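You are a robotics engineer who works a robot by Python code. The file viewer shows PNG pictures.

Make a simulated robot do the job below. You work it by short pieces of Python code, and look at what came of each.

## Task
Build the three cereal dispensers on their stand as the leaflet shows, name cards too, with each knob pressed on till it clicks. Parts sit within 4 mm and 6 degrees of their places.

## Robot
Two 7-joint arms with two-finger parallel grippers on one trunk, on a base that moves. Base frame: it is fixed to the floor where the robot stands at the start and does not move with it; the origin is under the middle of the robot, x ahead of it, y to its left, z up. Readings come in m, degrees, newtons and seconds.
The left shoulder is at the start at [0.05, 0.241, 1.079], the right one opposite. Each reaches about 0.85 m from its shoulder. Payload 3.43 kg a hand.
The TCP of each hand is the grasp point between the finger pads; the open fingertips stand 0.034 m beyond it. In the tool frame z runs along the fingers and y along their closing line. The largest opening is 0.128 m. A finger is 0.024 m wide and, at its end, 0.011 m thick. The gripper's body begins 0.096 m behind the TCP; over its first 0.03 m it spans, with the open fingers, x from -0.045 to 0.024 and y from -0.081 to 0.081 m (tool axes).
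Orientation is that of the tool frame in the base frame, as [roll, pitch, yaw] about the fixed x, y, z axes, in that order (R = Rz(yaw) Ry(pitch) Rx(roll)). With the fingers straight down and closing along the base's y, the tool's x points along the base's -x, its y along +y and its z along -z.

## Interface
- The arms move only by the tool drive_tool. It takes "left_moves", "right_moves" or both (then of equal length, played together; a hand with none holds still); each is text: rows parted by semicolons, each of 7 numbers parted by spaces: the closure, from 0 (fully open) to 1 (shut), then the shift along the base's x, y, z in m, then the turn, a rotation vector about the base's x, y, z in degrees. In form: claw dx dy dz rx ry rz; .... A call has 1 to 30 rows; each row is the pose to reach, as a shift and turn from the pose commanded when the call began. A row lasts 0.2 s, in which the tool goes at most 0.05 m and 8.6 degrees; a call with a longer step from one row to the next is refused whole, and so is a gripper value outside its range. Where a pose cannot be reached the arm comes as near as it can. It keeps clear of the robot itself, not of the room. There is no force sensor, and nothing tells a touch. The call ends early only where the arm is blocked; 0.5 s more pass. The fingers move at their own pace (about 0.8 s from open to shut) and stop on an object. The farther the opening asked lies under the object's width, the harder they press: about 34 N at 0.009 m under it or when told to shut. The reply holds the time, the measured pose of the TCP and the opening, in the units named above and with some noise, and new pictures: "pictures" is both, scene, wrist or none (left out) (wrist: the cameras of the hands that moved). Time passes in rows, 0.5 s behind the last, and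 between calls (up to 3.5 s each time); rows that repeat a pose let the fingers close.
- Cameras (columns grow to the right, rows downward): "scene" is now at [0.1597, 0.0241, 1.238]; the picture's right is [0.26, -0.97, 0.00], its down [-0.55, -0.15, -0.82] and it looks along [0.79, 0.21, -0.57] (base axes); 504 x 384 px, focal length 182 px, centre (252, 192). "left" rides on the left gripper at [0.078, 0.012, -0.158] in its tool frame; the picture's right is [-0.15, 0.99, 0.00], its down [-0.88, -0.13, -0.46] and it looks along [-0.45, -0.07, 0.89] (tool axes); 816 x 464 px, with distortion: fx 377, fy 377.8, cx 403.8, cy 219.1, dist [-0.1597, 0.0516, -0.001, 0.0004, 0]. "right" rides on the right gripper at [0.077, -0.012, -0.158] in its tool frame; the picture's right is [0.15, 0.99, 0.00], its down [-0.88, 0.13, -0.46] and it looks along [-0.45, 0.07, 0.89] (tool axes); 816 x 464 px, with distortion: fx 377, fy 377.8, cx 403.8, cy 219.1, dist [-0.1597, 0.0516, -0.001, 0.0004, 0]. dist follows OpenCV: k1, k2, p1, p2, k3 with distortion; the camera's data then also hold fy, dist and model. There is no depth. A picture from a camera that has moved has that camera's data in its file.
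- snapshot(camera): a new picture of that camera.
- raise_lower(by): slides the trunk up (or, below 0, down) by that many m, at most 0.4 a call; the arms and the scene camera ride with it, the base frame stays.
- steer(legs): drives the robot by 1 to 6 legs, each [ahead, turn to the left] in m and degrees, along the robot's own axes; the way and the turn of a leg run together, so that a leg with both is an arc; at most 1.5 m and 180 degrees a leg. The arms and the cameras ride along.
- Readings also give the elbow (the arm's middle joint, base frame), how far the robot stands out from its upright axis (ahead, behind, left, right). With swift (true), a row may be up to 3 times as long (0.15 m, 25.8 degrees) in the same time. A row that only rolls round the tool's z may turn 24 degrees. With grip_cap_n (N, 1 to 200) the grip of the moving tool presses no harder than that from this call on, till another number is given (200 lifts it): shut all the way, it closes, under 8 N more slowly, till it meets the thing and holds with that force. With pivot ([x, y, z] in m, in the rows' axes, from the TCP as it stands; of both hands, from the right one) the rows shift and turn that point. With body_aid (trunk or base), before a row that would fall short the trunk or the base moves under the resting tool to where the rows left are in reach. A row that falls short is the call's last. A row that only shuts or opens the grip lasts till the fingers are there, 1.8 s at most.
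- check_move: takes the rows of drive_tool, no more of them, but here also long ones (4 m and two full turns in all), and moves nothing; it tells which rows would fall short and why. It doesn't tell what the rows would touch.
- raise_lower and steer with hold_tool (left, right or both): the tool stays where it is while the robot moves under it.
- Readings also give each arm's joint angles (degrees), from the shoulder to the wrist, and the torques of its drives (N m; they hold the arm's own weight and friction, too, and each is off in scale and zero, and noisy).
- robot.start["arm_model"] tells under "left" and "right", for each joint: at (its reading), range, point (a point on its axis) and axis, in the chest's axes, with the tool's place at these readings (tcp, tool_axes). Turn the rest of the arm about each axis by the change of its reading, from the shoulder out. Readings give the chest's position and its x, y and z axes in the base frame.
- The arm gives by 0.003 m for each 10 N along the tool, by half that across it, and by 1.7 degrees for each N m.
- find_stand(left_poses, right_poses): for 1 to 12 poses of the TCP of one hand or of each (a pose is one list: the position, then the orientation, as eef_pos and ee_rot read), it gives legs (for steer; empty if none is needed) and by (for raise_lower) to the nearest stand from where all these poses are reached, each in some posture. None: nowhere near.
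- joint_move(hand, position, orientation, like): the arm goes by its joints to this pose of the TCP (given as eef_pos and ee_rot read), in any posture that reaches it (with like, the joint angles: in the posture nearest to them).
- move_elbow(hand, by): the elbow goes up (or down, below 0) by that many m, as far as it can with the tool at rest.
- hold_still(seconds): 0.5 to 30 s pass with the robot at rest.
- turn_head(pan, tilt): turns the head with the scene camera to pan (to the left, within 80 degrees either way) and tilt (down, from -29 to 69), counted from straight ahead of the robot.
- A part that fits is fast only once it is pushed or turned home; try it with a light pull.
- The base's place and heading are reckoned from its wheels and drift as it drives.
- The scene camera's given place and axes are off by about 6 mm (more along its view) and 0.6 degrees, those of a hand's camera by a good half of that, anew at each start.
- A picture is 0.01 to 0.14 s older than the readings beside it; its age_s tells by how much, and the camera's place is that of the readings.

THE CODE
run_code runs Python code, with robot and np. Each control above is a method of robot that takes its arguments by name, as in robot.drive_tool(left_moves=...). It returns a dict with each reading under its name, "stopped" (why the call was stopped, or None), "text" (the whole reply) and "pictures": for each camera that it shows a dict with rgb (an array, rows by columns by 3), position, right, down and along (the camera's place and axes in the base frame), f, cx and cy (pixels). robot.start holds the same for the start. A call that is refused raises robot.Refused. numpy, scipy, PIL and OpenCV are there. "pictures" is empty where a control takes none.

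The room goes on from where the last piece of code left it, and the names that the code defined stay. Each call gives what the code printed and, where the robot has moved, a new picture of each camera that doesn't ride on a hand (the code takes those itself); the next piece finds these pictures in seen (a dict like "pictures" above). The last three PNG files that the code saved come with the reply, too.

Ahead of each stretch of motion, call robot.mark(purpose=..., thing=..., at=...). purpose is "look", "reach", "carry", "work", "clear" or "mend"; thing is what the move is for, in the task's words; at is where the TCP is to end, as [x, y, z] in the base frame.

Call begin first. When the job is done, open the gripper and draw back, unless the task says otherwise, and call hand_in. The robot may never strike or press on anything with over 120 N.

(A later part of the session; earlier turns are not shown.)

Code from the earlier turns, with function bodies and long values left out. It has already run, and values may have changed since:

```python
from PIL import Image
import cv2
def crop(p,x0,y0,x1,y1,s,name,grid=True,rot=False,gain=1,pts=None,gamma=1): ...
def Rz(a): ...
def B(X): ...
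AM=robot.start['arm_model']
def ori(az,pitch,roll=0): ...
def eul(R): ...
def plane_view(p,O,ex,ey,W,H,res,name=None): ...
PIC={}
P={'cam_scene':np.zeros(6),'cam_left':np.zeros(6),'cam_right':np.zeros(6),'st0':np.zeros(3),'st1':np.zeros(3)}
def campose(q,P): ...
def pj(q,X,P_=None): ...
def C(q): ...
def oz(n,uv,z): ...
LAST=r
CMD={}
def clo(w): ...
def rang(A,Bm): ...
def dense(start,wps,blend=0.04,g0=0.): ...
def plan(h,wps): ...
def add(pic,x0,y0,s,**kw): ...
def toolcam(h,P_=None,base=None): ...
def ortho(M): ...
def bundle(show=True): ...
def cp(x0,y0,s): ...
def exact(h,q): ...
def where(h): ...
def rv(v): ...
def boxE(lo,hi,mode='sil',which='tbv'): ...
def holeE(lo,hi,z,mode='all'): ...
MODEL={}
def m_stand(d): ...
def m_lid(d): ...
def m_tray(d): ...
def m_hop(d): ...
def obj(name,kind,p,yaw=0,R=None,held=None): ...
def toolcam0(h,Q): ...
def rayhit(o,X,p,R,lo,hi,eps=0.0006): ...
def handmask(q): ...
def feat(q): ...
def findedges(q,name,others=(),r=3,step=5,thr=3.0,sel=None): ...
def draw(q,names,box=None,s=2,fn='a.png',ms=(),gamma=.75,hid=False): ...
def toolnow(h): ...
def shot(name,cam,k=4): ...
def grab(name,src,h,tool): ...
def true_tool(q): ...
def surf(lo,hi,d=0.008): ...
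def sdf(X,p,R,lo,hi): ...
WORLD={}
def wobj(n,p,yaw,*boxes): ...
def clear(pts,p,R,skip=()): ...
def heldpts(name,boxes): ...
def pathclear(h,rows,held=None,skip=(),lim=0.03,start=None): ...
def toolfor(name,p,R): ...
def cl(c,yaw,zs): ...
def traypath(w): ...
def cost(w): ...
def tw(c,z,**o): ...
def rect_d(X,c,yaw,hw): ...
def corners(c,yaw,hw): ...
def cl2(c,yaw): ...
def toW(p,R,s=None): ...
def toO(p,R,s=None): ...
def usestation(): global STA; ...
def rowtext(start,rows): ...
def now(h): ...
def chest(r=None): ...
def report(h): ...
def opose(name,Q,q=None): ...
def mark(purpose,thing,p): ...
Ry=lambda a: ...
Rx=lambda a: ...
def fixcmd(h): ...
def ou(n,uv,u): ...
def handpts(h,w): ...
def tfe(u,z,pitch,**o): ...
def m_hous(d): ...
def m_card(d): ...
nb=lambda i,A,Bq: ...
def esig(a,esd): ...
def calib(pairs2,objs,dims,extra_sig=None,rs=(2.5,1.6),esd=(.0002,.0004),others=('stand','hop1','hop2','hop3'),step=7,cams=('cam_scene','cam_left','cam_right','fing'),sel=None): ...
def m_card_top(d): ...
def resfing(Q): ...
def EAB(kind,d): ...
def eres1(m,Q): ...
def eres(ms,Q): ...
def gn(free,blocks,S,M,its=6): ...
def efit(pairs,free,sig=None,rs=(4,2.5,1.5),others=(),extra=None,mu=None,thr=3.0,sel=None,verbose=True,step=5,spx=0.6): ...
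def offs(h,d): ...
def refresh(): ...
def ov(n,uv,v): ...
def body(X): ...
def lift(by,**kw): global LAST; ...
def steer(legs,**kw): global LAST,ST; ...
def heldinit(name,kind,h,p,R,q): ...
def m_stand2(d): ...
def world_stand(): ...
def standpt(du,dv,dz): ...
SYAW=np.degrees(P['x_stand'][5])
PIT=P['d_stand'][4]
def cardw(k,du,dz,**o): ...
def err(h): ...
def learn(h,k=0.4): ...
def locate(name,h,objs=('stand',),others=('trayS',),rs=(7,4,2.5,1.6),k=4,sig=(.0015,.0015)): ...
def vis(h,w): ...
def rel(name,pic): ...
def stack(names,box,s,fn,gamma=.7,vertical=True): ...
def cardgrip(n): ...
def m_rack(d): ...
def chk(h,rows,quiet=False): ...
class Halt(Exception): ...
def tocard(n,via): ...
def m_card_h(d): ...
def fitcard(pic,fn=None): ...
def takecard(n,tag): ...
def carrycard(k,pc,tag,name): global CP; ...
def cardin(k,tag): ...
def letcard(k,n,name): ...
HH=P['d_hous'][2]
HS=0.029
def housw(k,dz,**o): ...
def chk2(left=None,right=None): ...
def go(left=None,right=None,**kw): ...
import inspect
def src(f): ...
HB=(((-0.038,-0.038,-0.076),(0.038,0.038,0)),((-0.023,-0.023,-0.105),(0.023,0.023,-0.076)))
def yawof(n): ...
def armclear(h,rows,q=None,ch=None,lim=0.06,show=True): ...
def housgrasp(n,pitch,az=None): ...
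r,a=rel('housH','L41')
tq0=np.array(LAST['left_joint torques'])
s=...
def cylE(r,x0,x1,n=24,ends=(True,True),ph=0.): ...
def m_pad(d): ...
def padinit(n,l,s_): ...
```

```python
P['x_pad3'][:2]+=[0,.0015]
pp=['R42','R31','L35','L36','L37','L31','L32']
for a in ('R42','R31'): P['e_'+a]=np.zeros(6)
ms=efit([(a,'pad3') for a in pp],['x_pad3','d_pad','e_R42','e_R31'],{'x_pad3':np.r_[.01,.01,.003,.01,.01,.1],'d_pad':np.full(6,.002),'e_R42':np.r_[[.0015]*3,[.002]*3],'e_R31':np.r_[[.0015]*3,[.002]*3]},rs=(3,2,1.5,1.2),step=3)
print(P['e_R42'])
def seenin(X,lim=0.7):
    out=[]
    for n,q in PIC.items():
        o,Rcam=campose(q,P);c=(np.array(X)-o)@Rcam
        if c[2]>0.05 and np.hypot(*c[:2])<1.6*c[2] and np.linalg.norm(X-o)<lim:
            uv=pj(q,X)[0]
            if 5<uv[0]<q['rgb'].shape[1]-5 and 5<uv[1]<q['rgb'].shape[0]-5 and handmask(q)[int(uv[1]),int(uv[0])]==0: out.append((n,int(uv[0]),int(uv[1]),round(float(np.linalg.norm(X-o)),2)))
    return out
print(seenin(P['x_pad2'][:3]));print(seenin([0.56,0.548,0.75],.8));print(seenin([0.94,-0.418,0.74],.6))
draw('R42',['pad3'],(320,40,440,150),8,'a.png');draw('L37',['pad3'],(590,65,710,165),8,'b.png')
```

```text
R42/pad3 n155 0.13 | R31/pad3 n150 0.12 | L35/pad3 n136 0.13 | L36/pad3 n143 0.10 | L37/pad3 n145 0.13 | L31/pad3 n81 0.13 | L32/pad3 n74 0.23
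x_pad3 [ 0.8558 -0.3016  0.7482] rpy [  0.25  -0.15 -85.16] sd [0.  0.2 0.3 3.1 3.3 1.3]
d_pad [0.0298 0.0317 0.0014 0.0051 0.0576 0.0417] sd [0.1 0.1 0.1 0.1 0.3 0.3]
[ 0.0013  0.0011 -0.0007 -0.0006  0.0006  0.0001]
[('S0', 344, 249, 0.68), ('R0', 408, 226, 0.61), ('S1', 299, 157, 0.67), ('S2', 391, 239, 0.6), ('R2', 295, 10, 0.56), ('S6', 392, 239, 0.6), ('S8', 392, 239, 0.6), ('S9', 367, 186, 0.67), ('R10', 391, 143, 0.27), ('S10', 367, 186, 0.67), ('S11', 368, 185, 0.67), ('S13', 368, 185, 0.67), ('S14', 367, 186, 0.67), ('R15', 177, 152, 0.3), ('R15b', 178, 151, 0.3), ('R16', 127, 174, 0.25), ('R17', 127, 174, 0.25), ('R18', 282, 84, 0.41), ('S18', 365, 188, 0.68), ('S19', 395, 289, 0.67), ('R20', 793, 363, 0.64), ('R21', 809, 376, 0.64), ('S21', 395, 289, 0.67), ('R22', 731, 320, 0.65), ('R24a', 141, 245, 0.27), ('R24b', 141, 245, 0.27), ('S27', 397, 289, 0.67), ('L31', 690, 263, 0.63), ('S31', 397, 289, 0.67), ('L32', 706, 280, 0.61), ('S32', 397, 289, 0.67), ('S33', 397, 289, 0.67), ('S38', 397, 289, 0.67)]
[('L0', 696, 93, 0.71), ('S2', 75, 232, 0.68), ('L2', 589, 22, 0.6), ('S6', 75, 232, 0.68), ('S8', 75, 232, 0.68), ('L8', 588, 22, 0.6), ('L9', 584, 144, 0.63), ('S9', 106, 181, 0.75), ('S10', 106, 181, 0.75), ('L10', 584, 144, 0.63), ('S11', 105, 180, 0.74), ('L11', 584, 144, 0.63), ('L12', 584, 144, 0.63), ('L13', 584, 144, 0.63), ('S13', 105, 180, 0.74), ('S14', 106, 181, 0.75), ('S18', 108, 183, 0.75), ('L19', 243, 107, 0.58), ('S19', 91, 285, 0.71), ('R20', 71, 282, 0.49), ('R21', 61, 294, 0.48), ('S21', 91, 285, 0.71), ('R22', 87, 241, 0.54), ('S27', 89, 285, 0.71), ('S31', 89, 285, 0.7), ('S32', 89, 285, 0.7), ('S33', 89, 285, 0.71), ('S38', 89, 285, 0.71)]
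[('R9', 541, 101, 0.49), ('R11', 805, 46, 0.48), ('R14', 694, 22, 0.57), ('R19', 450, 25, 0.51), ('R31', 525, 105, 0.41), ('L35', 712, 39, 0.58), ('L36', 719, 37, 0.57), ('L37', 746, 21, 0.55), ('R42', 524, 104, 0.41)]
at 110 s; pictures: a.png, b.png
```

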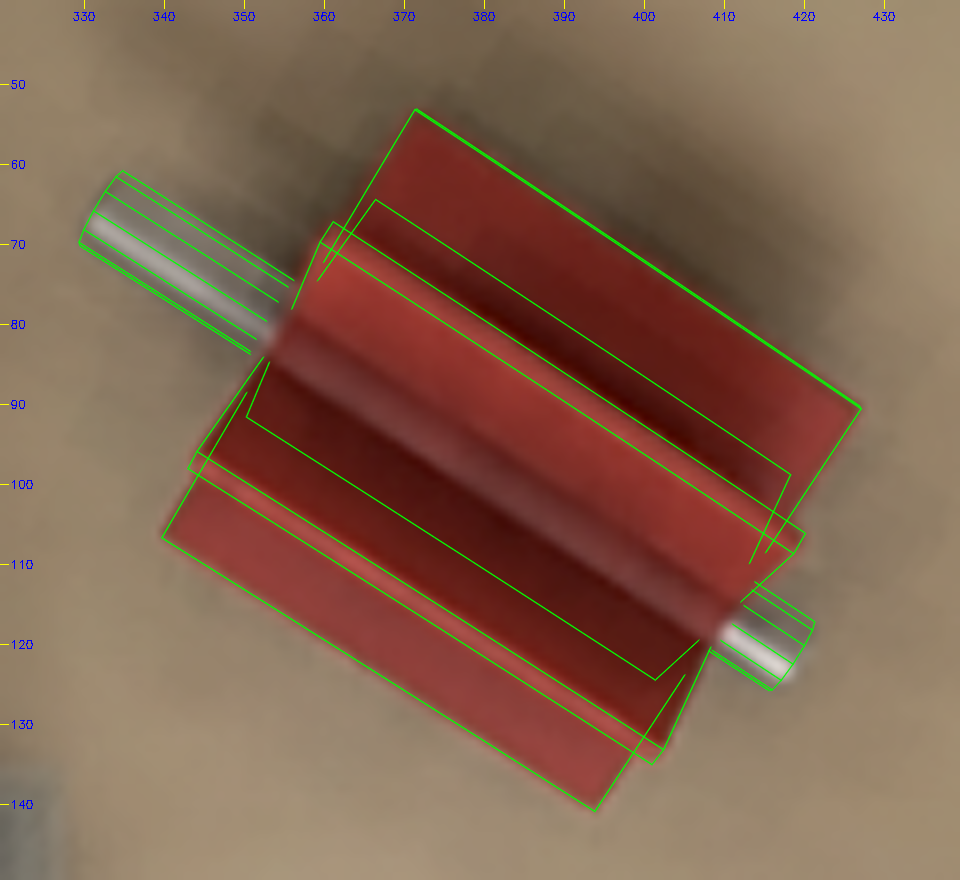

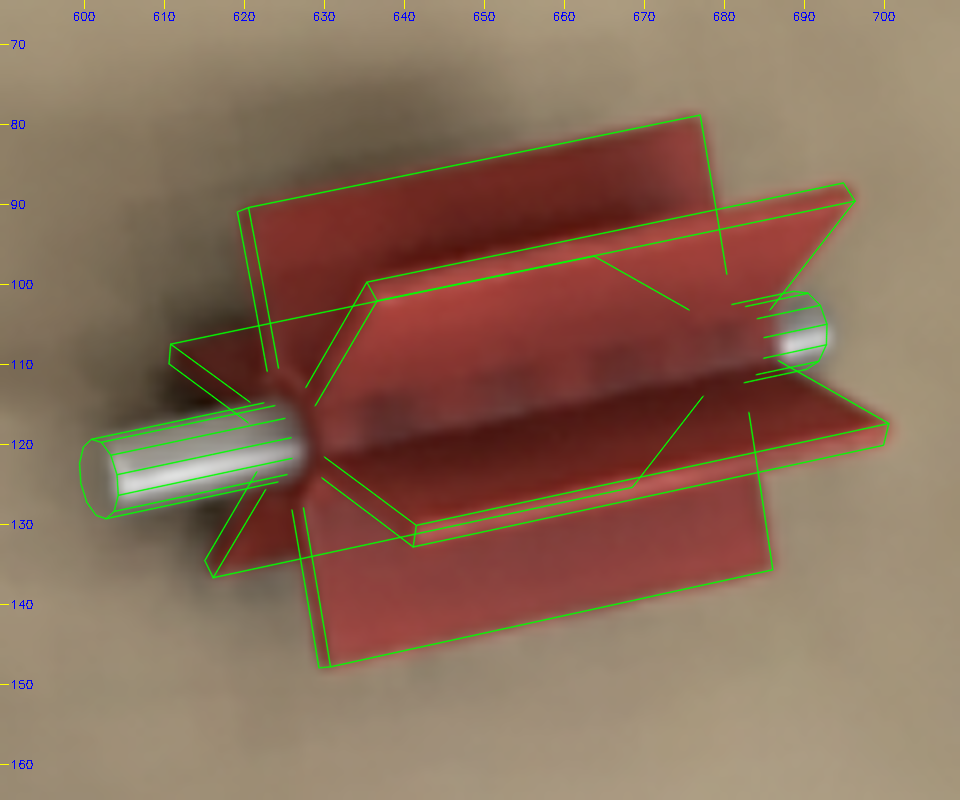

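```python
P['d_pad']=np.array([.0299,.0318,.0014,.0051,.058,.042])
PZ=np.r_[.02,.02,.001,.002,.002,.1]
P['x_pad2'][2]=0.7484
ms=efit([(a,'pad2') for a in ('R10','R15','R16','R24a')],['x_pad2'],{'x_pad2':PZ},rs=(5,3,2,1.5),step=3)
draw('R10',['pad2'],(320,70,470,220),6,'a.png')
c=cp(0,0,1.5)
padinit('pad1',oz('L19',c(312,171),.7484)[:2],oz('L19',c(399,120),.7484)[:2]);P['x_pad1'][2]=.7484
ms=efit([(a,'pad1') for a in ('L19','L9','S38','R20')],['x_pad1'],{'x_pad1':PZ},rs=(4,3,2,1.5),step=3)
draw('L19',['pad1'],(190,50,300,140),8,'b.png')
# slot view
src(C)
q=C('L32');x=standpt(-0.0378,0,0)
im=plane_view(q,x+[0.004,.04,.082],[0,-1,0],[0,0,-1],.08,.088,.0001);im=np.ascontiguousarray(im)
for z in range(0,81,10): cv2.line(im,(0,820-z*10),(800,820-z*10),(255,255,0),1);cv2.putText(im,str(z),(5,816-z*10),0,.5,(0,0,255),1)
for y in range(-20,21,5): cv2.line(im,(400-y*10,0),(400-y*10,30),(255,255,0),1)
Image.fromarray(im).save('c.png')
```

```text
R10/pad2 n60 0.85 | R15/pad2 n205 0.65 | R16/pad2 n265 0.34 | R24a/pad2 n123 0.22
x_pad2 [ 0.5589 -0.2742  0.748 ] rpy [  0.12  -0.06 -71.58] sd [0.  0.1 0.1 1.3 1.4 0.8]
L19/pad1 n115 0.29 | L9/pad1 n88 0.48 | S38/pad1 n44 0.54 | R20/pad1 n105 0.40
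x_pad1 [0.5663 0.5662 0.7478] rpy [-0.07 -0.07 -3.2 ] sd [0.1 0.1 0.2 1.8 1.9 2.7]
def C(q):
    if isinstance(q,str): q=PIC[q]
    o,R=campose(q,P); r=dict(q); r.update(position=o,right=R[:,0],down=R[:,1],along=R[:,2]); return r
at 110 s; pictures: a.png, b.png, c.png
```

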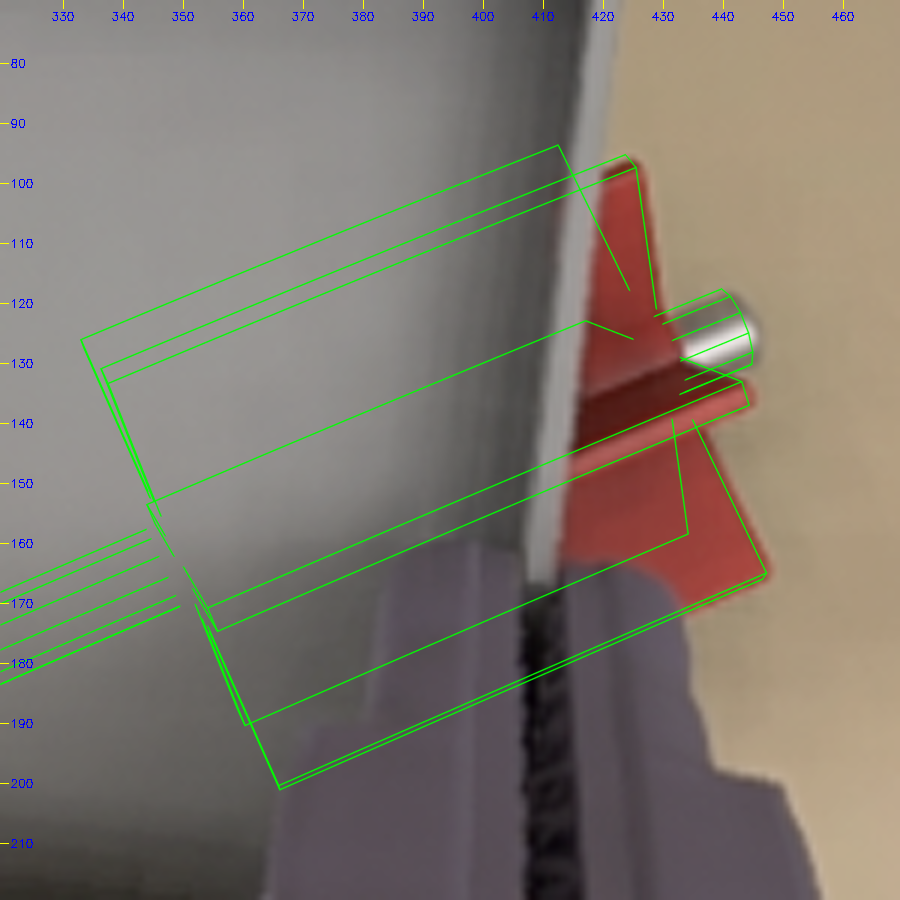

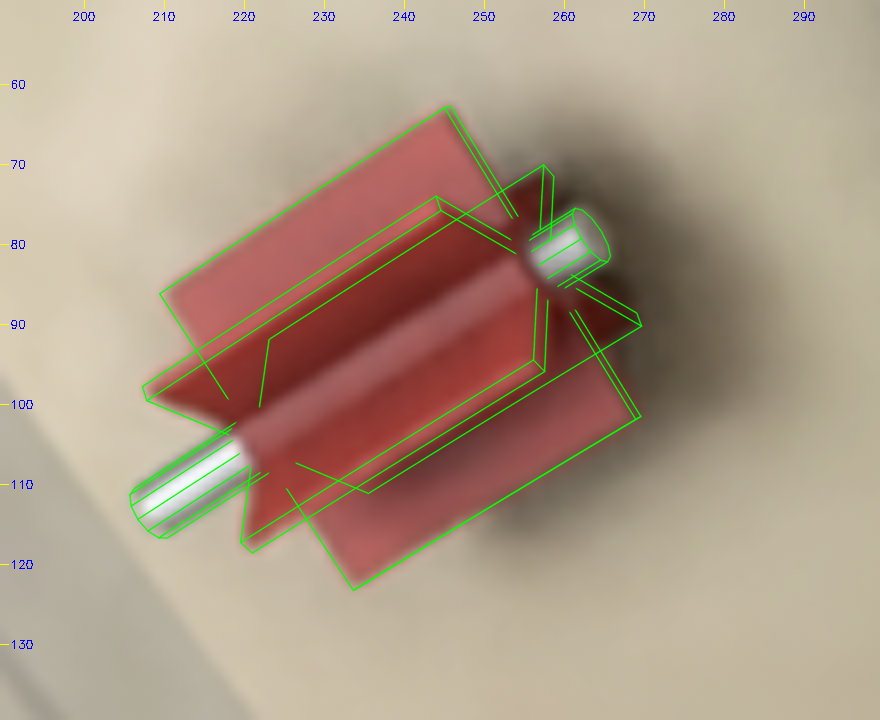

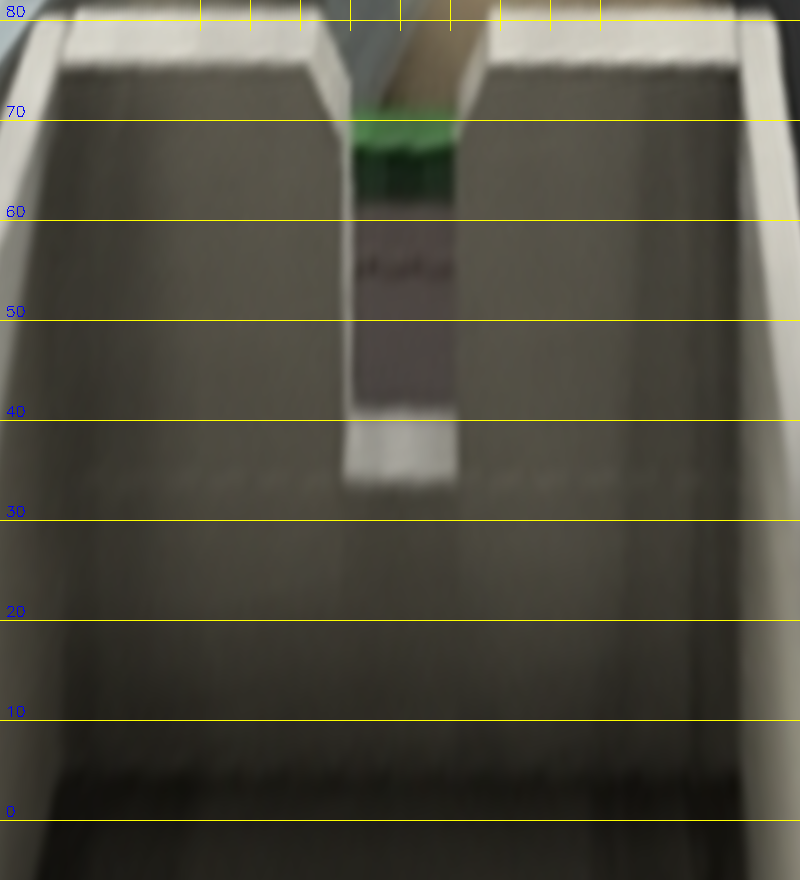

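```python
AXH=0.039
PB=(((-.032,-.03,-.026),(.032,.03,0.003)),((-.032,-.016,0),(.032,.016,.026)),((-.058,-.005,-.005),(.042,.005,.005)))
for n in('pad1','pad2','pad3'): wobj(n,P['x_'+n][:3],yawof(n),*PB)
def padgrasp(n,pitch=90,lean=0,ov=.011,flip=False):
    "lean>0: hand's body leans to the wheel's +y"
    Rw=Rz(yawof(n));R=Rw@Rx(-lean)@(ori(0,pitch) if not flip else ori(180,pitch))
    return P['x_'+n][:3]+Rw@[0,0,.0253]+(ov-.034)*R[:,2],R
def padtool(k,pitch,dz=0,ov=.011):
    R=Rz(SYAW)@ori(0,pitch);return standpt(0,k*PIT,AXH+.0253+dz)+(ov-.034)*R[:,2],R
print(LAST['right_joint angles'],np.array(AM['right']['range']).T)
gp=clo(0.05)
pg3,Rg3=padgrasp('pad3',90,10,.012);pre3=pg3-0.06*Rg3[:,2]
rr=plan('right',[(pre3,Rg3,dict(g=gp)),(pg3,Rg3,{})]);print(len(rr))
pathclear('right',rr);q=armclear('right',rr);print(chk2(right=rr))
pt,Rt=padtool(-1,80)
r2=dense((pg3,Rg3),[(pre3,Rg3,{}),(np.array([.86,-.25,1.0]),ori(-55,88),{}),(pt+[0,-.03,.09],ori(-5,80),{}),(pt,Rt,{})],g0=clo(.033))
pathclear('right',r2,start=(pg3,Rg3));q=armclear('right',r2,q);print(chk2(right=rr+r2))
for pit2,ln in((100,-10),(105,-10),(110,-8),(90,-8)):
    pg2,Rg2=padgrasp('pad2',pit2,ln,.012);pre2=pg2-0.06*Rg2[:,2]
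    r3=dense((pt,Rt),[(pt+[0,0,.07],Rt,{}),(np.array([.68,-.22,1.02]),ori(-30,95),{}),(np.array([.575,-.29,.93]),Rg2,{}),(pre2,Rg2,{}),(pg2,Rg2,{})],g0=gp)
    print(pit2,ln);pathclear('right',r3,start=(pt,Rt));q3=armclear('right',r3,q);print(chk2(right=rr+r2+r3))
```

```text
[96.1, 64.6, -94.1, 82.3, -87.1, 89.8, -11.9] [[ -66.  -23. -147.    2. -164. -115. -172.]
 [ 170.  147.  147.  144.  164.  115.  172.]]
17
clear: fing-pad3 5mm@16, body-hop2 14mm@16, fing-hop3 27mm@4
arm right ikerr 0.0 end q [  79.   47. -100.   61.  -86.   81.  100.] elbow [ 0.621 -0.351  1.126] | 
True
clear: fing-H-1 -22mm@14, fing-pad3 5mm@0
arm right ikerr 0.0 end q [ 97.  39. -93. 109. -94.  86.  71.] elbow [ 0.653 -0.316  1.202] | 
True
100 -10
clear: fing-H-1 -4mm@0, fing-pad2 3mm@15, fing-hop2 26mm@11, body-hop2 26mm@15
arm right ikerr 0.0 end q [  95.  117. -129.  134. -107.   57.   89.] elbow [ 0.274 -0.422  1.149] | 
True
105 -10
clear: fing-H-1 -4mm@0, fing-pad2 2mm@15, fing-hop2 26mm@11, body-hop2 27mm@15
arm right ikerr 0.0 end q [  95.  117. -128.  129.  -97.   57.   81.] elbow [ 0.278 -0.424  1.15 ] | 
True
110 -8
clear: fing-H-1 -5mm@0, fing-pad2 3mm@16, fing-hop2 23mm@12, body-hop2 24mm@16
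arm right ikerr 0.0 end q [  93.  113. -127.  124.  -88.   58.   76.] elbow [ 0.297 -0.432  1.155] | 
True
90 -8
clear: fing-H-1 -4mm@0, fing-pad2 6mm@15, body-hop2 21mm@15, fing-hop2 25mm@11
arm right ikerr 11.7 end q [  93.  114. -132.  141. -126.   60.  108.] elbow [ 0.292 -0.43   1.152] | 
right hand would fall short: row 29, 30 (row 29: joint 4 at its end (1 is at the shoulder); short by 0.07 m and 6.0 degrees; another posture of the arm reaches the last pose; with body_aid the robot looks for a place from which the rows are in reach)
False
at 110 s; pictures: scene
```

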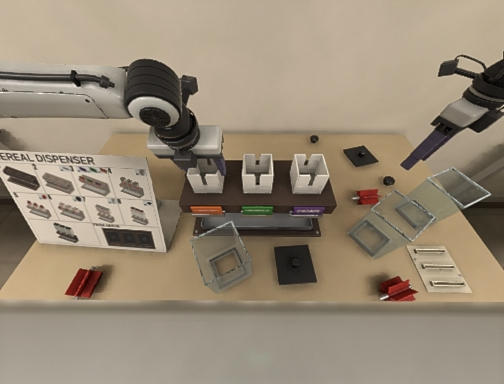

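```python
WORLD['H0']=WORLD['H0'][:2]+(((( -.038,-.038,-.076),(.038,-.034,0)),((-.038,.034,-.076),(.038,.038,0)),((-.038,-.038,-.076),(-.034,-.0056,0)),((-.038,.0056,-.076),(-.034,.038,0)),((.034,-.038,-.076),(.038,-.0056,0)),((.034,.0056,-.076),(.038,.038,0)),((-.038,-.038,-.076),(-.034,.038,-.042)),((.034,-.038,-.076),(.038,.038,-.042))),)
for n in('H1','H-1'): WORLD[n]=WORLD[n][:2]+(WORLD['H0'][2],)
pg1,Rg1=padgrasp('pad1',90,0,.011);pre1=pg1-0.05*Rg1[:,2]
pre3=pg3-0.05*Rg3[:,2]
p0,R0=CMD['left'];g=clo(0.1)
ll=dense((p0,R0),[(p0+[0,0,.075],R0,dict(v=.03,g=g)),(np.array([.715,.33,1.03]),ori(0,84),{}),(np.array([.60,.52,.93]),Rg1,dict(g=gp)),(pre1,Rg1,dict(v=.03))],g0=g)
rr=plan('right',[(np.array([.865,-.305,.945]),ori(-60,93),{}),(pre3,Rg3,dict(g=gp,v=.03))])
print(len(ll),len(rr))
pathclear('left',ll);armclear('left',ll);pathclear('right',rr);armclear('right',rr)
assert chk2(left=ll,right=rr)
mark('clear','housing',p0+[0,0,.075])
go(left=[(p0,R0,g)])
mark('reach','paddle wheels',pg1)
go(left=ll,right=rr)
shot('L43','left');shot('R43','right');shot('S43','scene')
PZ2=np.r_[.02,.02,.003,.002,.002,.1]
ms=efit([('L43','pad1')],['x_pad1'],{'x_pad1':PZ2},rs=(6,4,2.5,1.5),step=3)
ms=efit([('R43','pad3')],['x_pad3'],{'x_pad3':PZ2},rs=(6,4,2.5,1.5),step=3)
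draw('L43',['pad1'],(200,0,620,350),2.5,'a.png');draw('R43',['pad3','hop2'],(200,0,620,350),2.5,'b.png')
draw('S43',['H0','H-1','H1'],(170,100,350,240),6,'c.png')
```

```text
15 16
clear: fing-H1 9mm@1, fing-H0 29mm@0
arm left ikerr 0.0 end q [  96.  114. -114.  130.   76.  -77. -166.] elbow [0.282 0.632 1.153] | 
clear: 
arm right ikerr 0.0 end q [  85.   48. -100.   62.  -85.   86.  100.] elbow [ 0.623 -0.353  1.149] | 
left at [0.8067 0.2331 0.9528] err mm [-0.9  0.7 -0.7] deg [-0.09 -0.21 -0.02] w 0.0996 
   q [100.5, 38.0, -101.5, 118.2, 74.7, -78.3, -98.0] tq [12.95, -1.03, 5.38, 0.47, -0.51, -0.11, -0.13] elbow [0.6444 0.5183 1.2143] chest z 1.1721 stopped: None
left at [0.5642 0.5668 0.8476] err mm [-2.   0.6  1.4] deg [ 0.01 -0.17  0.03] w 0.0507 
   q [94.7, 115.6, -111.6, 130.5, 76.9, -78.0, -167.0] tq [1.54, -1.72, 4.61, 2.56, -0.09, -0.15, -0.17] elbow [0.2731 0.6226 1.1514] chest z 1.1658 stopped: None
right at [ 0.8679 -0.2998  0.8465] err mm [-0.4  0.8  2.1] deg [ 0.11 -0.1   0.23] w 0.0553 
   q [86.4, 48.3, -101.2, 63.5, -84.0, 86.1, 100.2] tq [11.22, -0.21, 4.56, 0.06, 0.02, 0.12, 0.23] elbow [ 0.6226 -0.3603  1.1468] chest z 1.1658 stopped: None
L43/pad1 n234 0.16
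x_pad1 [0.5667 0.5671 0.7464] rpy [-0.06 -0.02 -3.25] sd [0.1 0.1 0.4 1.7 1.8 1.4]
R43/pad3 n222 0.17
x_pad3 [ 0.8555 -0.299   0.7462] rpy [  0.15  -0.15 -85.08] sd [0.1 0.1 0.4 1.8 1.8 1.8]
at 115 s; pictures: scene, a.png, b.png, c.png
```

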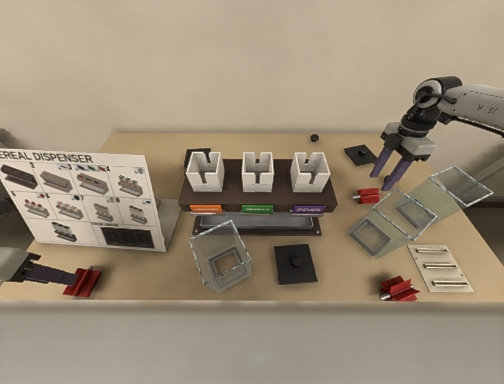

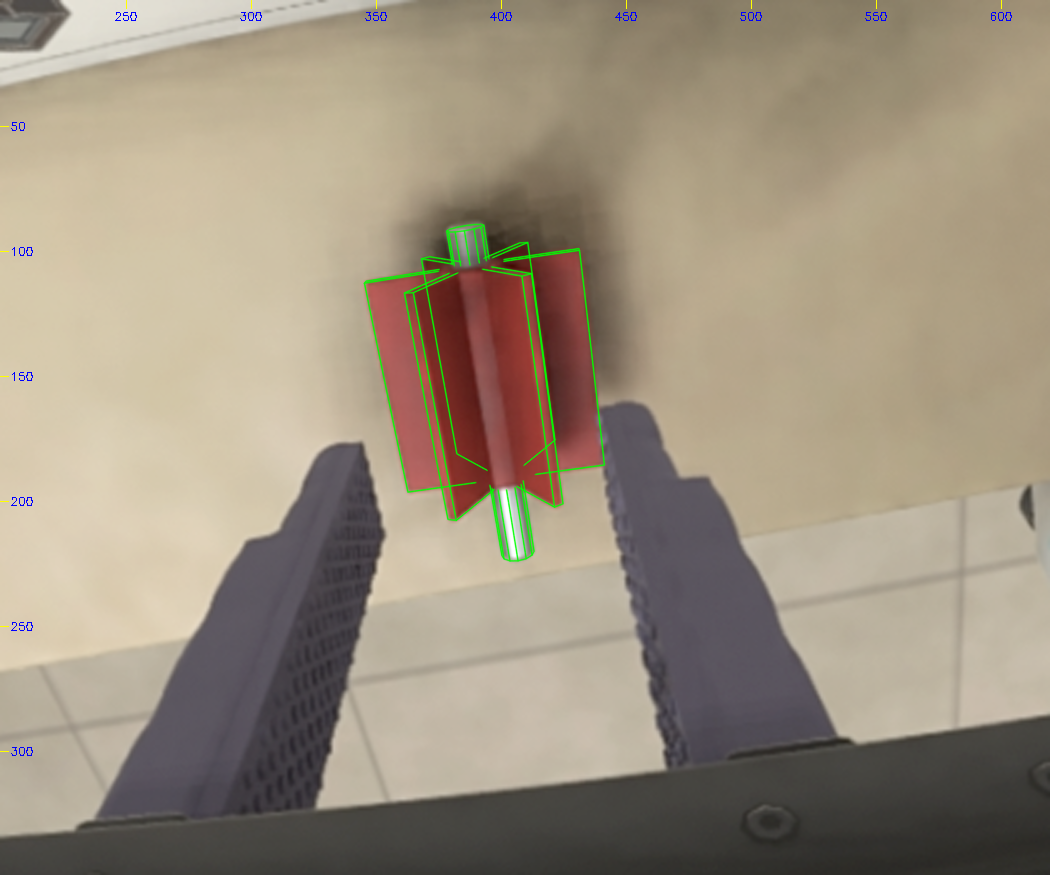

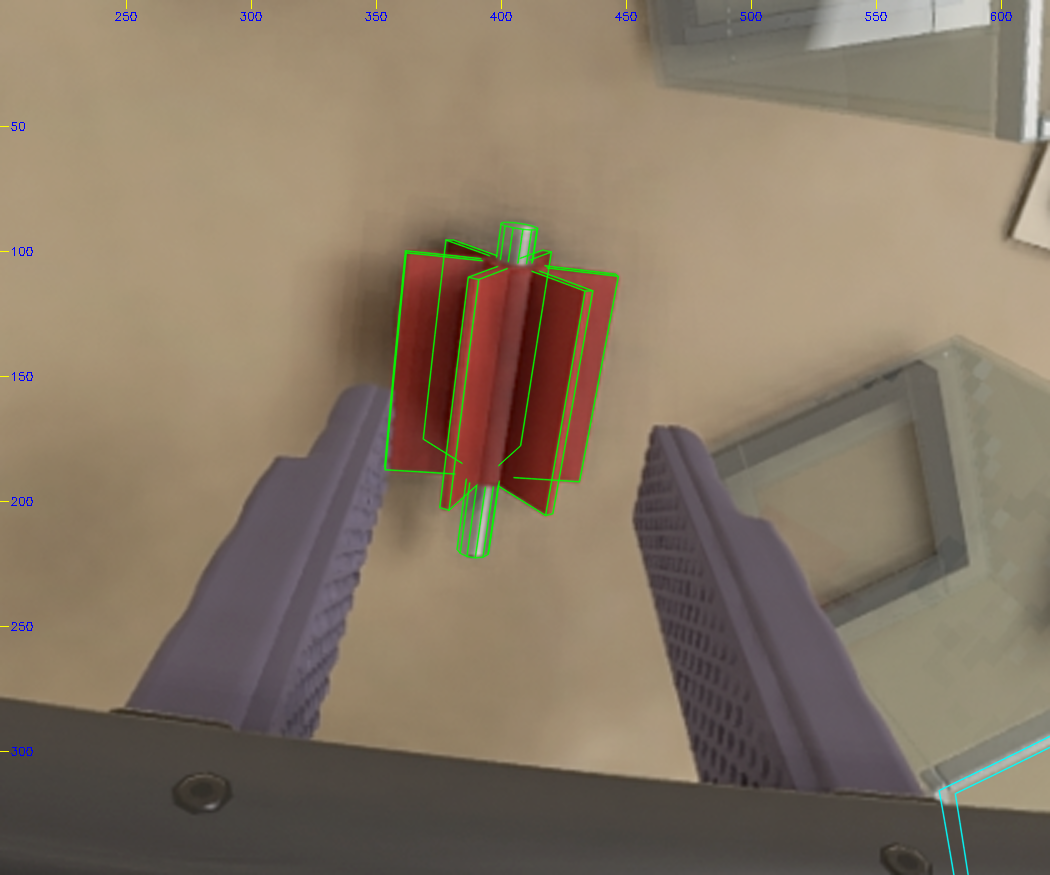

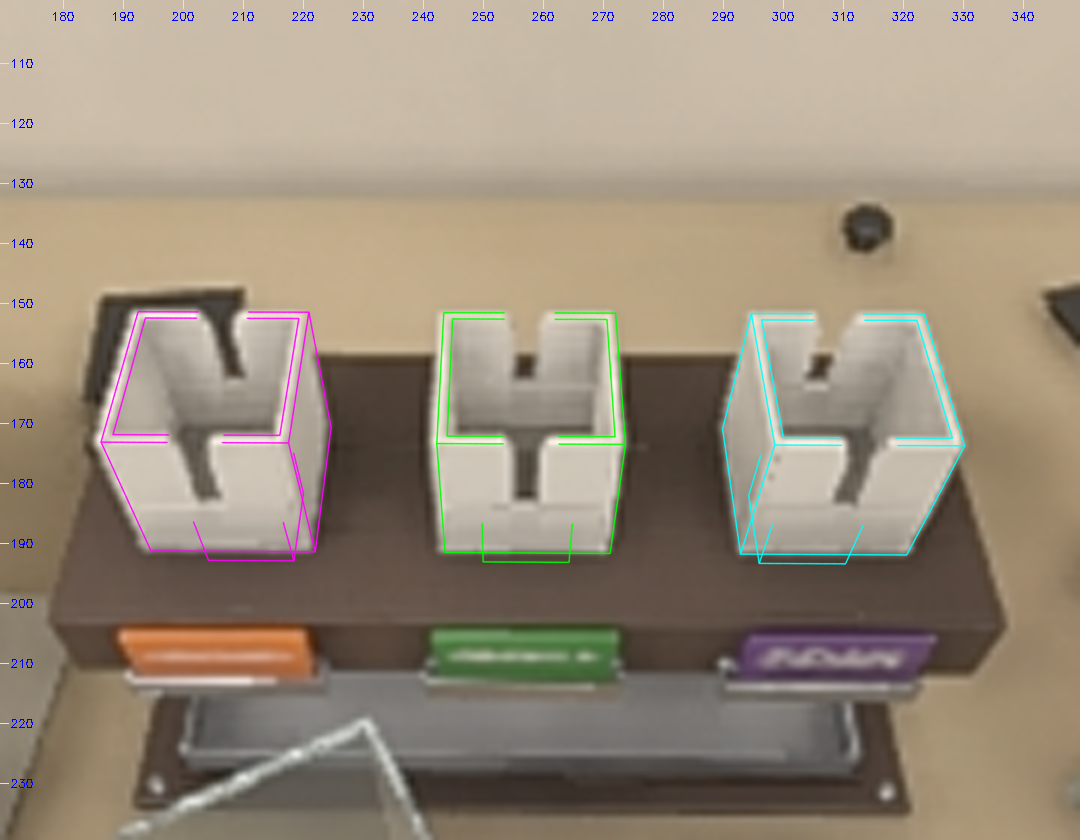

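```python
for n in('pad1','pad3'): wobj(n,P['x_'+n][:3],yawof(n),*PB)
learn('left',.5);learn('right',.5)
pg1,Rg1=padgrasp('pad1',90,0,.0115);pg3,Rg3=padgrasp('pad3',90,9,.012)
ll=plan('left',[(pg1-.022*Rg1[:,2],Rg1,dict(n=1.5)),(pg1,Rg1,dict(n=2.5,g=clo(.046)))])
rr=plan('right',[(pg3-.022*Rg3[:,2],Rg3,dict(n=1.5)),(pg3,Rg3,dict(n=2.5,g=clo(.046)))])
pathclear('left',ll);armclear('left',ll);pathclear('right',rr);armclear('right',rr)
go(left=ll,right=rr)
shot('L44','left');shot('R44','right')
for a,n in(('L44','pad1'),('R44','pad3')):
    ms=efit([(a,n)],['x_'+n],{'x_'+n:PZ2},rs=(4,2.5,1.5),step=3)
    tp,tR=true_tool(PIC[a]);print(n,'top-blade midpoint in tool',np.round(1000*tR.T@(P['x_'+n][:3]+[0,0,.0253]-tp),1))
```

```text
clear: fing-pad1 7mm@3
arm left ikerr 0.0 end q [  93.  110. -122.  126.   71.  -67. -164.] elbow [0.301 0.639 1.151] | 
clear: fing-pad3 5mm@3, body-hop2 10mm@3
arm right ikerr 0.0 end q [  81.   48. -102.   64.  -85.   79.  101.] elbow [ 0.619 -0.356  1.127] | 
left at [0.5672 0.5663 0.7937] err mm [ 0.5 -0.8 -0.5] deg [-0.08 -0.03  0.08] w 0.0458 
   q [90.9, 110.0, -120.3, 125.8, 71.6, -66.6, -163.9] tq [1.62, -1.06, 4.31, 2.9, -0.18, -0.05, -0.15] elbow [0.3012 0.6378 1.1522] chest z 1.1658 stopped: None
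right at [ 0.8586 -0.3005  0.795 ] err mm [-0.3 -1.8  1.8] deg [-0.02  0.21  0.19] w 0.0462 
   q [80.9, 48.4, -101.9, 64.0, -85.5, 79.6, 100.7] tq [11.64, 1.09, 4.64, 0.2, 0.08, 0.15, 0.24] elbow [ 0.6162 -0.3612  1.1273] chest z 1.1658 stopped: None
L44/pad1 n247 0.19
x_pad1 [0.566  0.5665 0.7458] rpy [-0.05  0.03 -3.23] sd [0.1 0.  0.3 1.5 1.7 1.1]
pad1 top-blade midpoint in tool [-1.2 -0.2 22.6]
R44/pad3 n238 0.17
x_pad3 [ 0.8559 -0.2999  0.7468] rpy [  0.07  -0.12 -85.14] sd [0.1 0.1 0.2 1.7 1.6 1.3]
pad3 top-blade midpoint in tool [-0.8 -1.1 23. ]
at 116 s; pictures: scene
```

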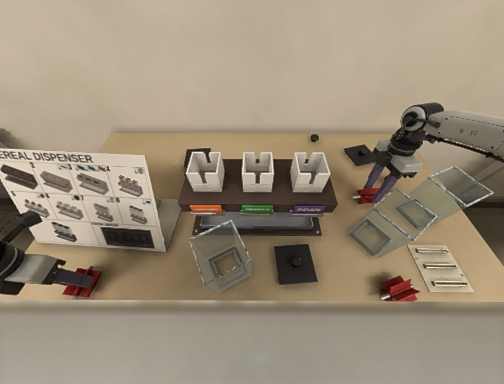

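```python
gs=clo(.02)
go(left=[(*CMD['left'],gs)],right=[(*CMD['right'],gs)])
HS6=np.r_[[.003]*3,[.04]*3]
for a,h,n,nh in(('L45','left','pad1','padL'),('R45','right','pad3','padR')):
    q=shot(a,h);heldinit(nh,'pad',h,P['x_'+n][:3],rv(P['x_'+n][3:]),q)
    ms=efit([(a,nh)],['x_'+nh],{'x_'+nh:HS6},rs=(5,3,2,1.5),step=3)
    p,R=opose(nh,P,q);print(p,eul(R))
draw('L45',['padL'],(280,50,520,300),4,'a.png');draw('R45',['padR'],(280,50,520,300),4,'b.png')
```

```text
left at [0.5675 0.5661 0.7941] err mm [ 0.9 -1.  -0.1] deg [-0.11 -0.01  0.05] w 0.0316 
   q [94.2, 110.3, -123.3, 125.4, 70.9, -67.4, -164.2] tq [0.89, -0.65, 4.2, 2.84, -0.08, -0.2, -0.18] elbow [0.3012 0.6305 1.1498] chest z 1.1683 stopped: None
right at [ 0.8587 -0.3005  0.7955] err mm [-0.2 -1.8  2.3] deg [-0.02  0.24  0.18] w 0.0311 
   q [80.5, 48.2, -101.9, 63.5, -85.5, 79.3, 100.5] tq [11.02, 0.89, 4.19, 0.18, 0.11, 0.13, 0.22] elbow [ 0.616  -0.3582  1.1295] chest z 1.1683 stopped: None
L45/padL n185 0.19
x_padL [-0.0014 -0.0002  0.0483] rpy [-179.25    0.07   -0.01] sd [0.1 0.1 0.3 2.9 1.9 5.8]
[0.5662 0.5663 0.7458] [ 0.6413 -0.0857 -3.1856]
R45/padR n177 0.15
x_padR [-0.001  -0.0045  0.0487] rpy [-170.7     0.18    0.14] sd [0.1 0.1 0.3 3.  2.3 5.2]
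[ 0.8553 -0.2998  0.7467] [  0.0557  -0.2004 -85.013 ]
at 117 s; pictures: scene, a.png, b.png
```

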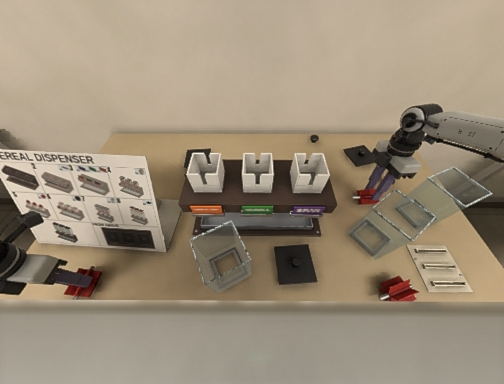

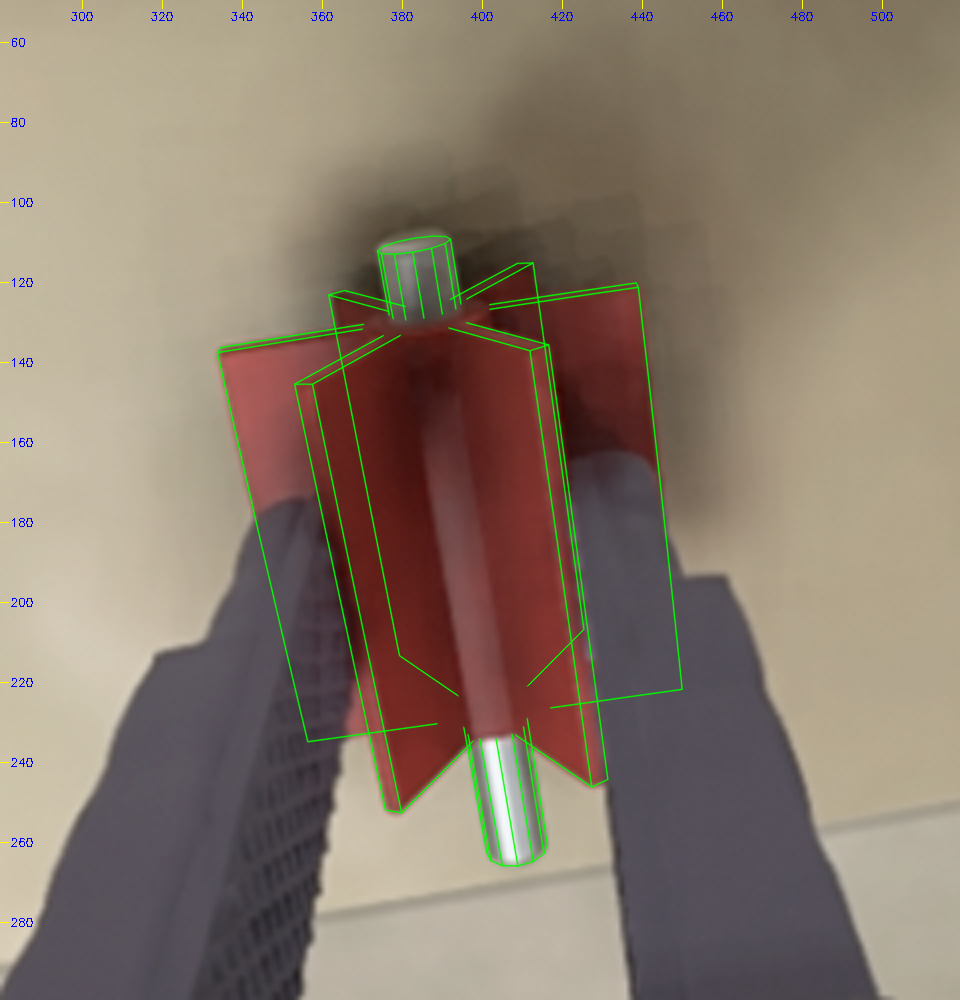

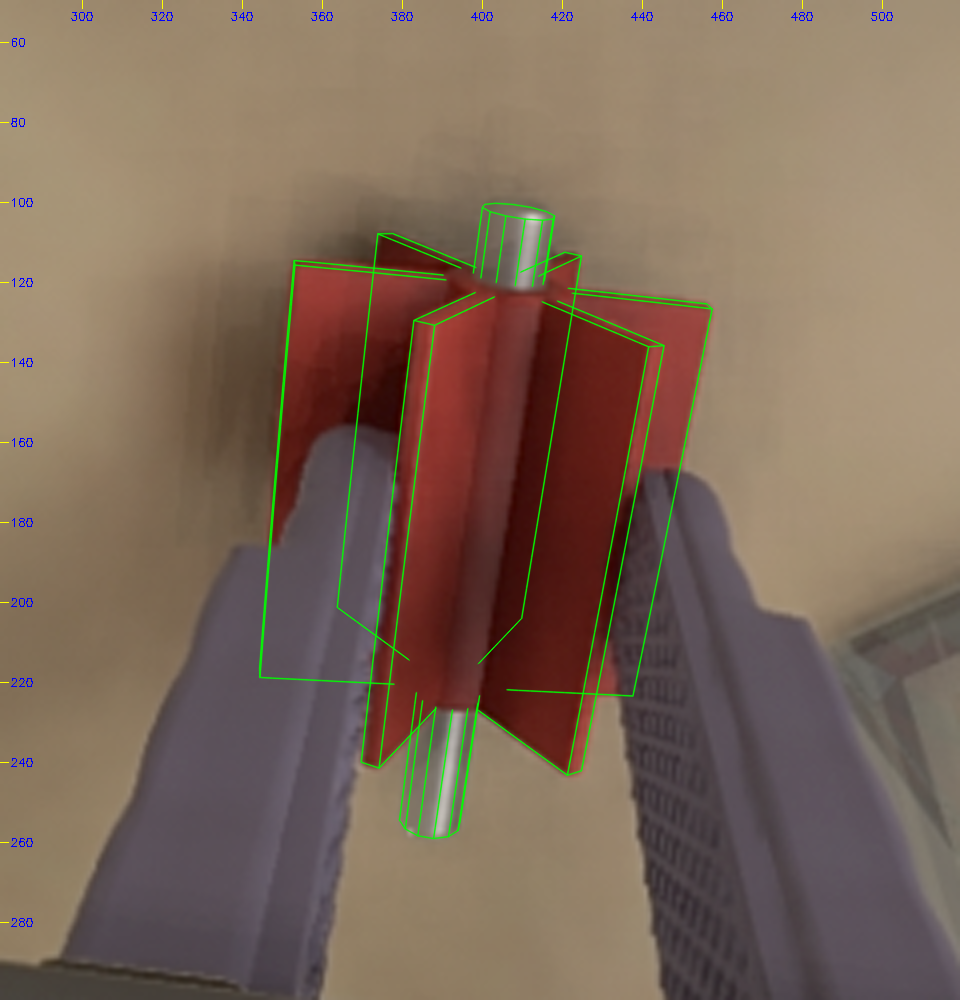

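```python
q=PIC['L45'];tp,tR=true_tool(q)
im=plane_view(C(q),tp+tR@[.012,-.05,.04],tR[:,1],-tR[:,2],.1,.09,.0001);im=np.ascontiguousarray((255*(im/255.)**.7).astype(np.uint8))
for z in range(-50,41,10): cv2.line(im,(0,400-z*10),(1000,400-z*10),(255,255,0),1);cv2.putText(im,str(z),(5,396-z*10),0,.5,(0,0,255),1)
for y in range(-40,41,5): cv2.line(im,(500+y*10,0),(500+y*10,900),(0,255,255) if y%10==0 else (0,160,160),1);cv2.putText(im,str(y),(502+y*10,14),0,.4,(0,0,255),1)
Image.fromarray(im).save('a.png')
```

```text
at 117 s; pictures: a.png
```

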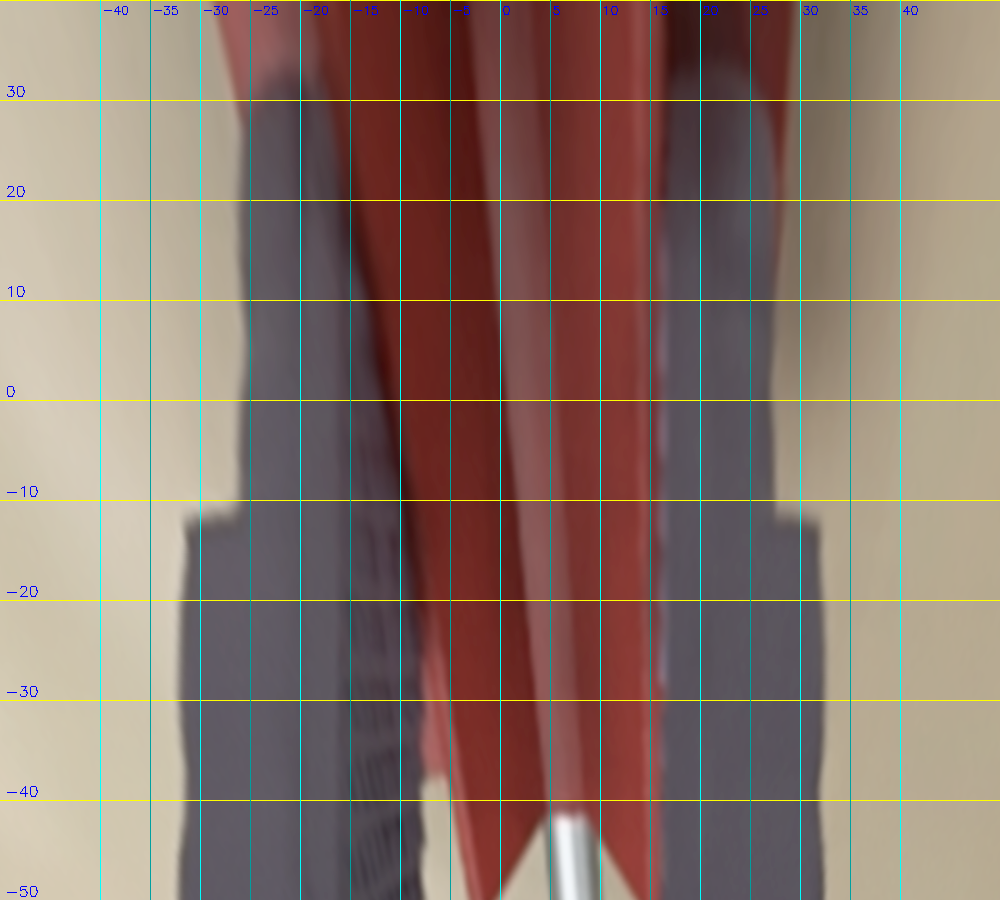

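```python
def handpts(h,w):
    g=w/2;s=1 if h=='left' else -1;L={}
    L['fing']=np.vstack([surf((-.012,g,-.010),(.012,g+.0115,.034),.004),surf((-.012,-g-.0115,-.010),(.012,-g,.034),.004),surf((-.0122,g,-.05),(.0122,g+.0175,-.010),.005),surf((-.0122,-g-.0175,-.05),(.0122,-g,-.010),.005),surf((-.0125,g,-.096),(.0125,g+.022,-.05),.005),surf((-.0125,-g-.022,-.096),(.0125,-g,-.05),.005)])
    L['body']=np.vstack([surf((-.045,-.081,-.126),(.024,.081,-.096),.01),surf((-.05,-.075,-.165),(.035,.075,-.126),.012),surf((-.042,-.042,-.28),(.042,.042,-.165),.015)])
    L['cam']=surf((.055,s*.012-.026,-.2),(.11,s*.012+.026,-.145),.012)
    return L
HN={-1:'H-1',0:'H0',1:'H1'}
def hframe(k): x=P['x_'+HN[k]];return x[:3],rv(x[3:])
def padw(nh,k,dz,roll=0,**o):
    p,R=hframe(k);return (*toolfor(nh,p+R@[0,0,AXH-HH+dz],R@Rx(roll)),o)
def relh(nh,k,pic):
    p,R=opose(nh,P,PIC[pic]);ph,Rh=hframe(k);return np.round(1000*(Rh.T@(p-ph)-[0,0,AXH-HH]),1),np.round(eul(Rh.T@R),2)
# refit the three placed housings from the pictures that show them
HZ=np.r_[.002,.002,.0003,.002,.002,.02]
ms=efit([('L42','H0'),('L41','H0'),('L40','H0'),('L36','H0'),('L35','H0'),('S43','H0')],['x_H0'],{'x_H0':HZ},rs=(2,1.5),others=('housH',))
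PL=heldpts('padL',PB);PR=heldpts('padR',PB)
wl=padw('padL',1,.072,v=.016);wr=padw('padR',-1,.072,v=.016)
p0,R0=CMD['left'];ll=plan('left',[(p0+[0,0,.05],R0,dict(v=.025)),(np.array([.61,.50,.97]),R0,{}),(np.array([.73,.32,1.075]),wl[1],{}),(wl[0]+[-.004,.004,.02],wl[1],dict(v=.035)),wl])
p0,R0=CMD['right'];rr=plan('right',[(p0-.06*R0[:,2],R0,dict(v=.025)),(np.array([.87,-.27,1.0]),Rz(25)@R0,{}),(np.array([.84,-.12,1.075]),Rz(-15)@wr[1],{}),(wr[0]+[0,-.004,.02],wr[1],dict(v=.035)),wr])
print(len(ll),len(rr))
pathclear('left',ll,(PL,.0316),skip=('pad1',));armclear('left',ll);pathclear('right',rr,(PR,.0311),skip=('pad3',));armclear('right',rr)
print(chk2(ll,rr))
```

```text
L42/H0 n199 0.22 | L41/H0 n168 0.16 | L40/H0 n154 0.16 | L36/H0 n131 0.18 | L35/H0 n121 0.18 | S43/H0 n47 0.56
x_H0 [0.8147 0.0962 0.9579] rpy [-0.1  -0.15  0.07] sd [0.  0.  0.  0.7 0.9 0.7]
16 16
clear: held-H1 9mm@15, held-table 10mm@0
arm left ikerr 0.0 end q [ 107.   31.  -94.   93.  105.  -94. -118.] elbow [0.657 0.488 1.248] | 
clear: held-table 8mm@0, held-H-1 9mm@15, body-hop2 21mm@0
arm right ikerr 0.0 end q [105.  27. -91.  92. -80. 104.  65.] elbow [ 0.675 -0.261  1.242] | 
True
at 117 s; pictures: scene
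```

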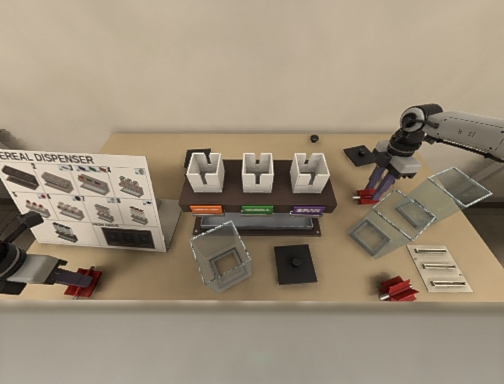

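```python
mark('carry','paddle wheels',padw('padL',1,0)[0])
go(left=ll,right=rr)
del WORLD['pad1'],WORLD['pad3']
def padlook(a,h,nh,k,hs=True):
    ms=locate(a,h,objs=('stand','H0'),others=('trayS',nh,'H0','H1','H-1'),rs=(5,3,2,1.5))
    ms=efit([(a,nh)],['x_'+nh],{'x_'+nh:np.r_[[.002]*3,[.02]*3]},rs=(3,2,1.5),step=3)
    if hs: ms=efit([(a,HN[k])],['x_'+HN[k]],{'x_'+HN[k]:HZ},rs=(2.5,1.5),others=(nh,),step=3)
    print(h,'REL',*relh(nh,k,a))
padlook('L46','left','padL',1);padlook('R46','right','padR',-1)
draw('L46',['padL','H1','H0'],(250,0,700,300),2.7,'a.png');draw('R46',['padR','H-1','H0'],(110,0,560,300),2.7,'b.png')
```

```text
left at [0.8184 0.2307 1.039 ] err mm [ 2.5 -0.8 -2.1] deg [ 0.08 -0.02  0.05] w 0.0316 
   q [105.7, 30.9, -91.5, 92.7, 104.1, -95.3, -118.0] tq [15.58, -0.17, 5.89, 0.33, -0.12, 0.0, -0.15] elbow [0.6607 0.4824 1.2416] chest z 1.1667 stopped: None
right at [ 0.8161 -0.0376  1.0412] err mm [ 0.2 -2.2 -0.4] deg [-0.01 -0.15  0.04] w 0.0311 
   q [109.9, 27.3, -97.2, 92.1, -76.4, 99.8, 63.8] tq [11.3, 0.33, 5.37, -1.39, -0.04, 0.1, 0.19] elbow [ 0.6675 -0.2668  1.2611] chest z 1.1667 stopped: None
L46/stand n90 0.13 | L46/H0 n188 0.17
vis offset mm [-0.5 -1.3  1. ] [ 0.14 -0.14  0.01]
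L46/padL n171 0.17
x_padL [-0.0017 -0.0002  0.0488] rpy [-179.57   -0.81   -0.16] sd [0.1 0.1 0.3 3.1 2.3 6. ]
L46/H1 n127 0.09
x_H1 [0.8147 0.231  0.9579] rpy [ 0.05 -0.07  0.01] sd [0.1 0.1 0.3 1.6 1.3 2.5]
left REL [ 1.6 -1.8 70.4] [-0.14  0.8   0.25]
R46/stand n70 0.15 | R46/H0 n196 0.16
vis offset mm [-0.7 -1.2  0.2] [-0.02 -0.1   0.19]
R46/padR n176 0.22
x_padR [-0.0008 -0.0046  0.0482] rpy [-170.46   -0.36    0.16] sd [0.1 0.1 0.3 3.1 2.1 5.6]
R46/H-1 n193 0.14
x_H-1 [ 0.8151 -0.0384  0.9581] rpy [-0.06 -0.02  0.14] sd [0.1 0.1 0.3 1.1 1.2 1.6]
right REL [-0.4 -3.7 72.1] [0.27 0.29 0.05]
at 120 s; pictures: scene, a.png, b.png
```

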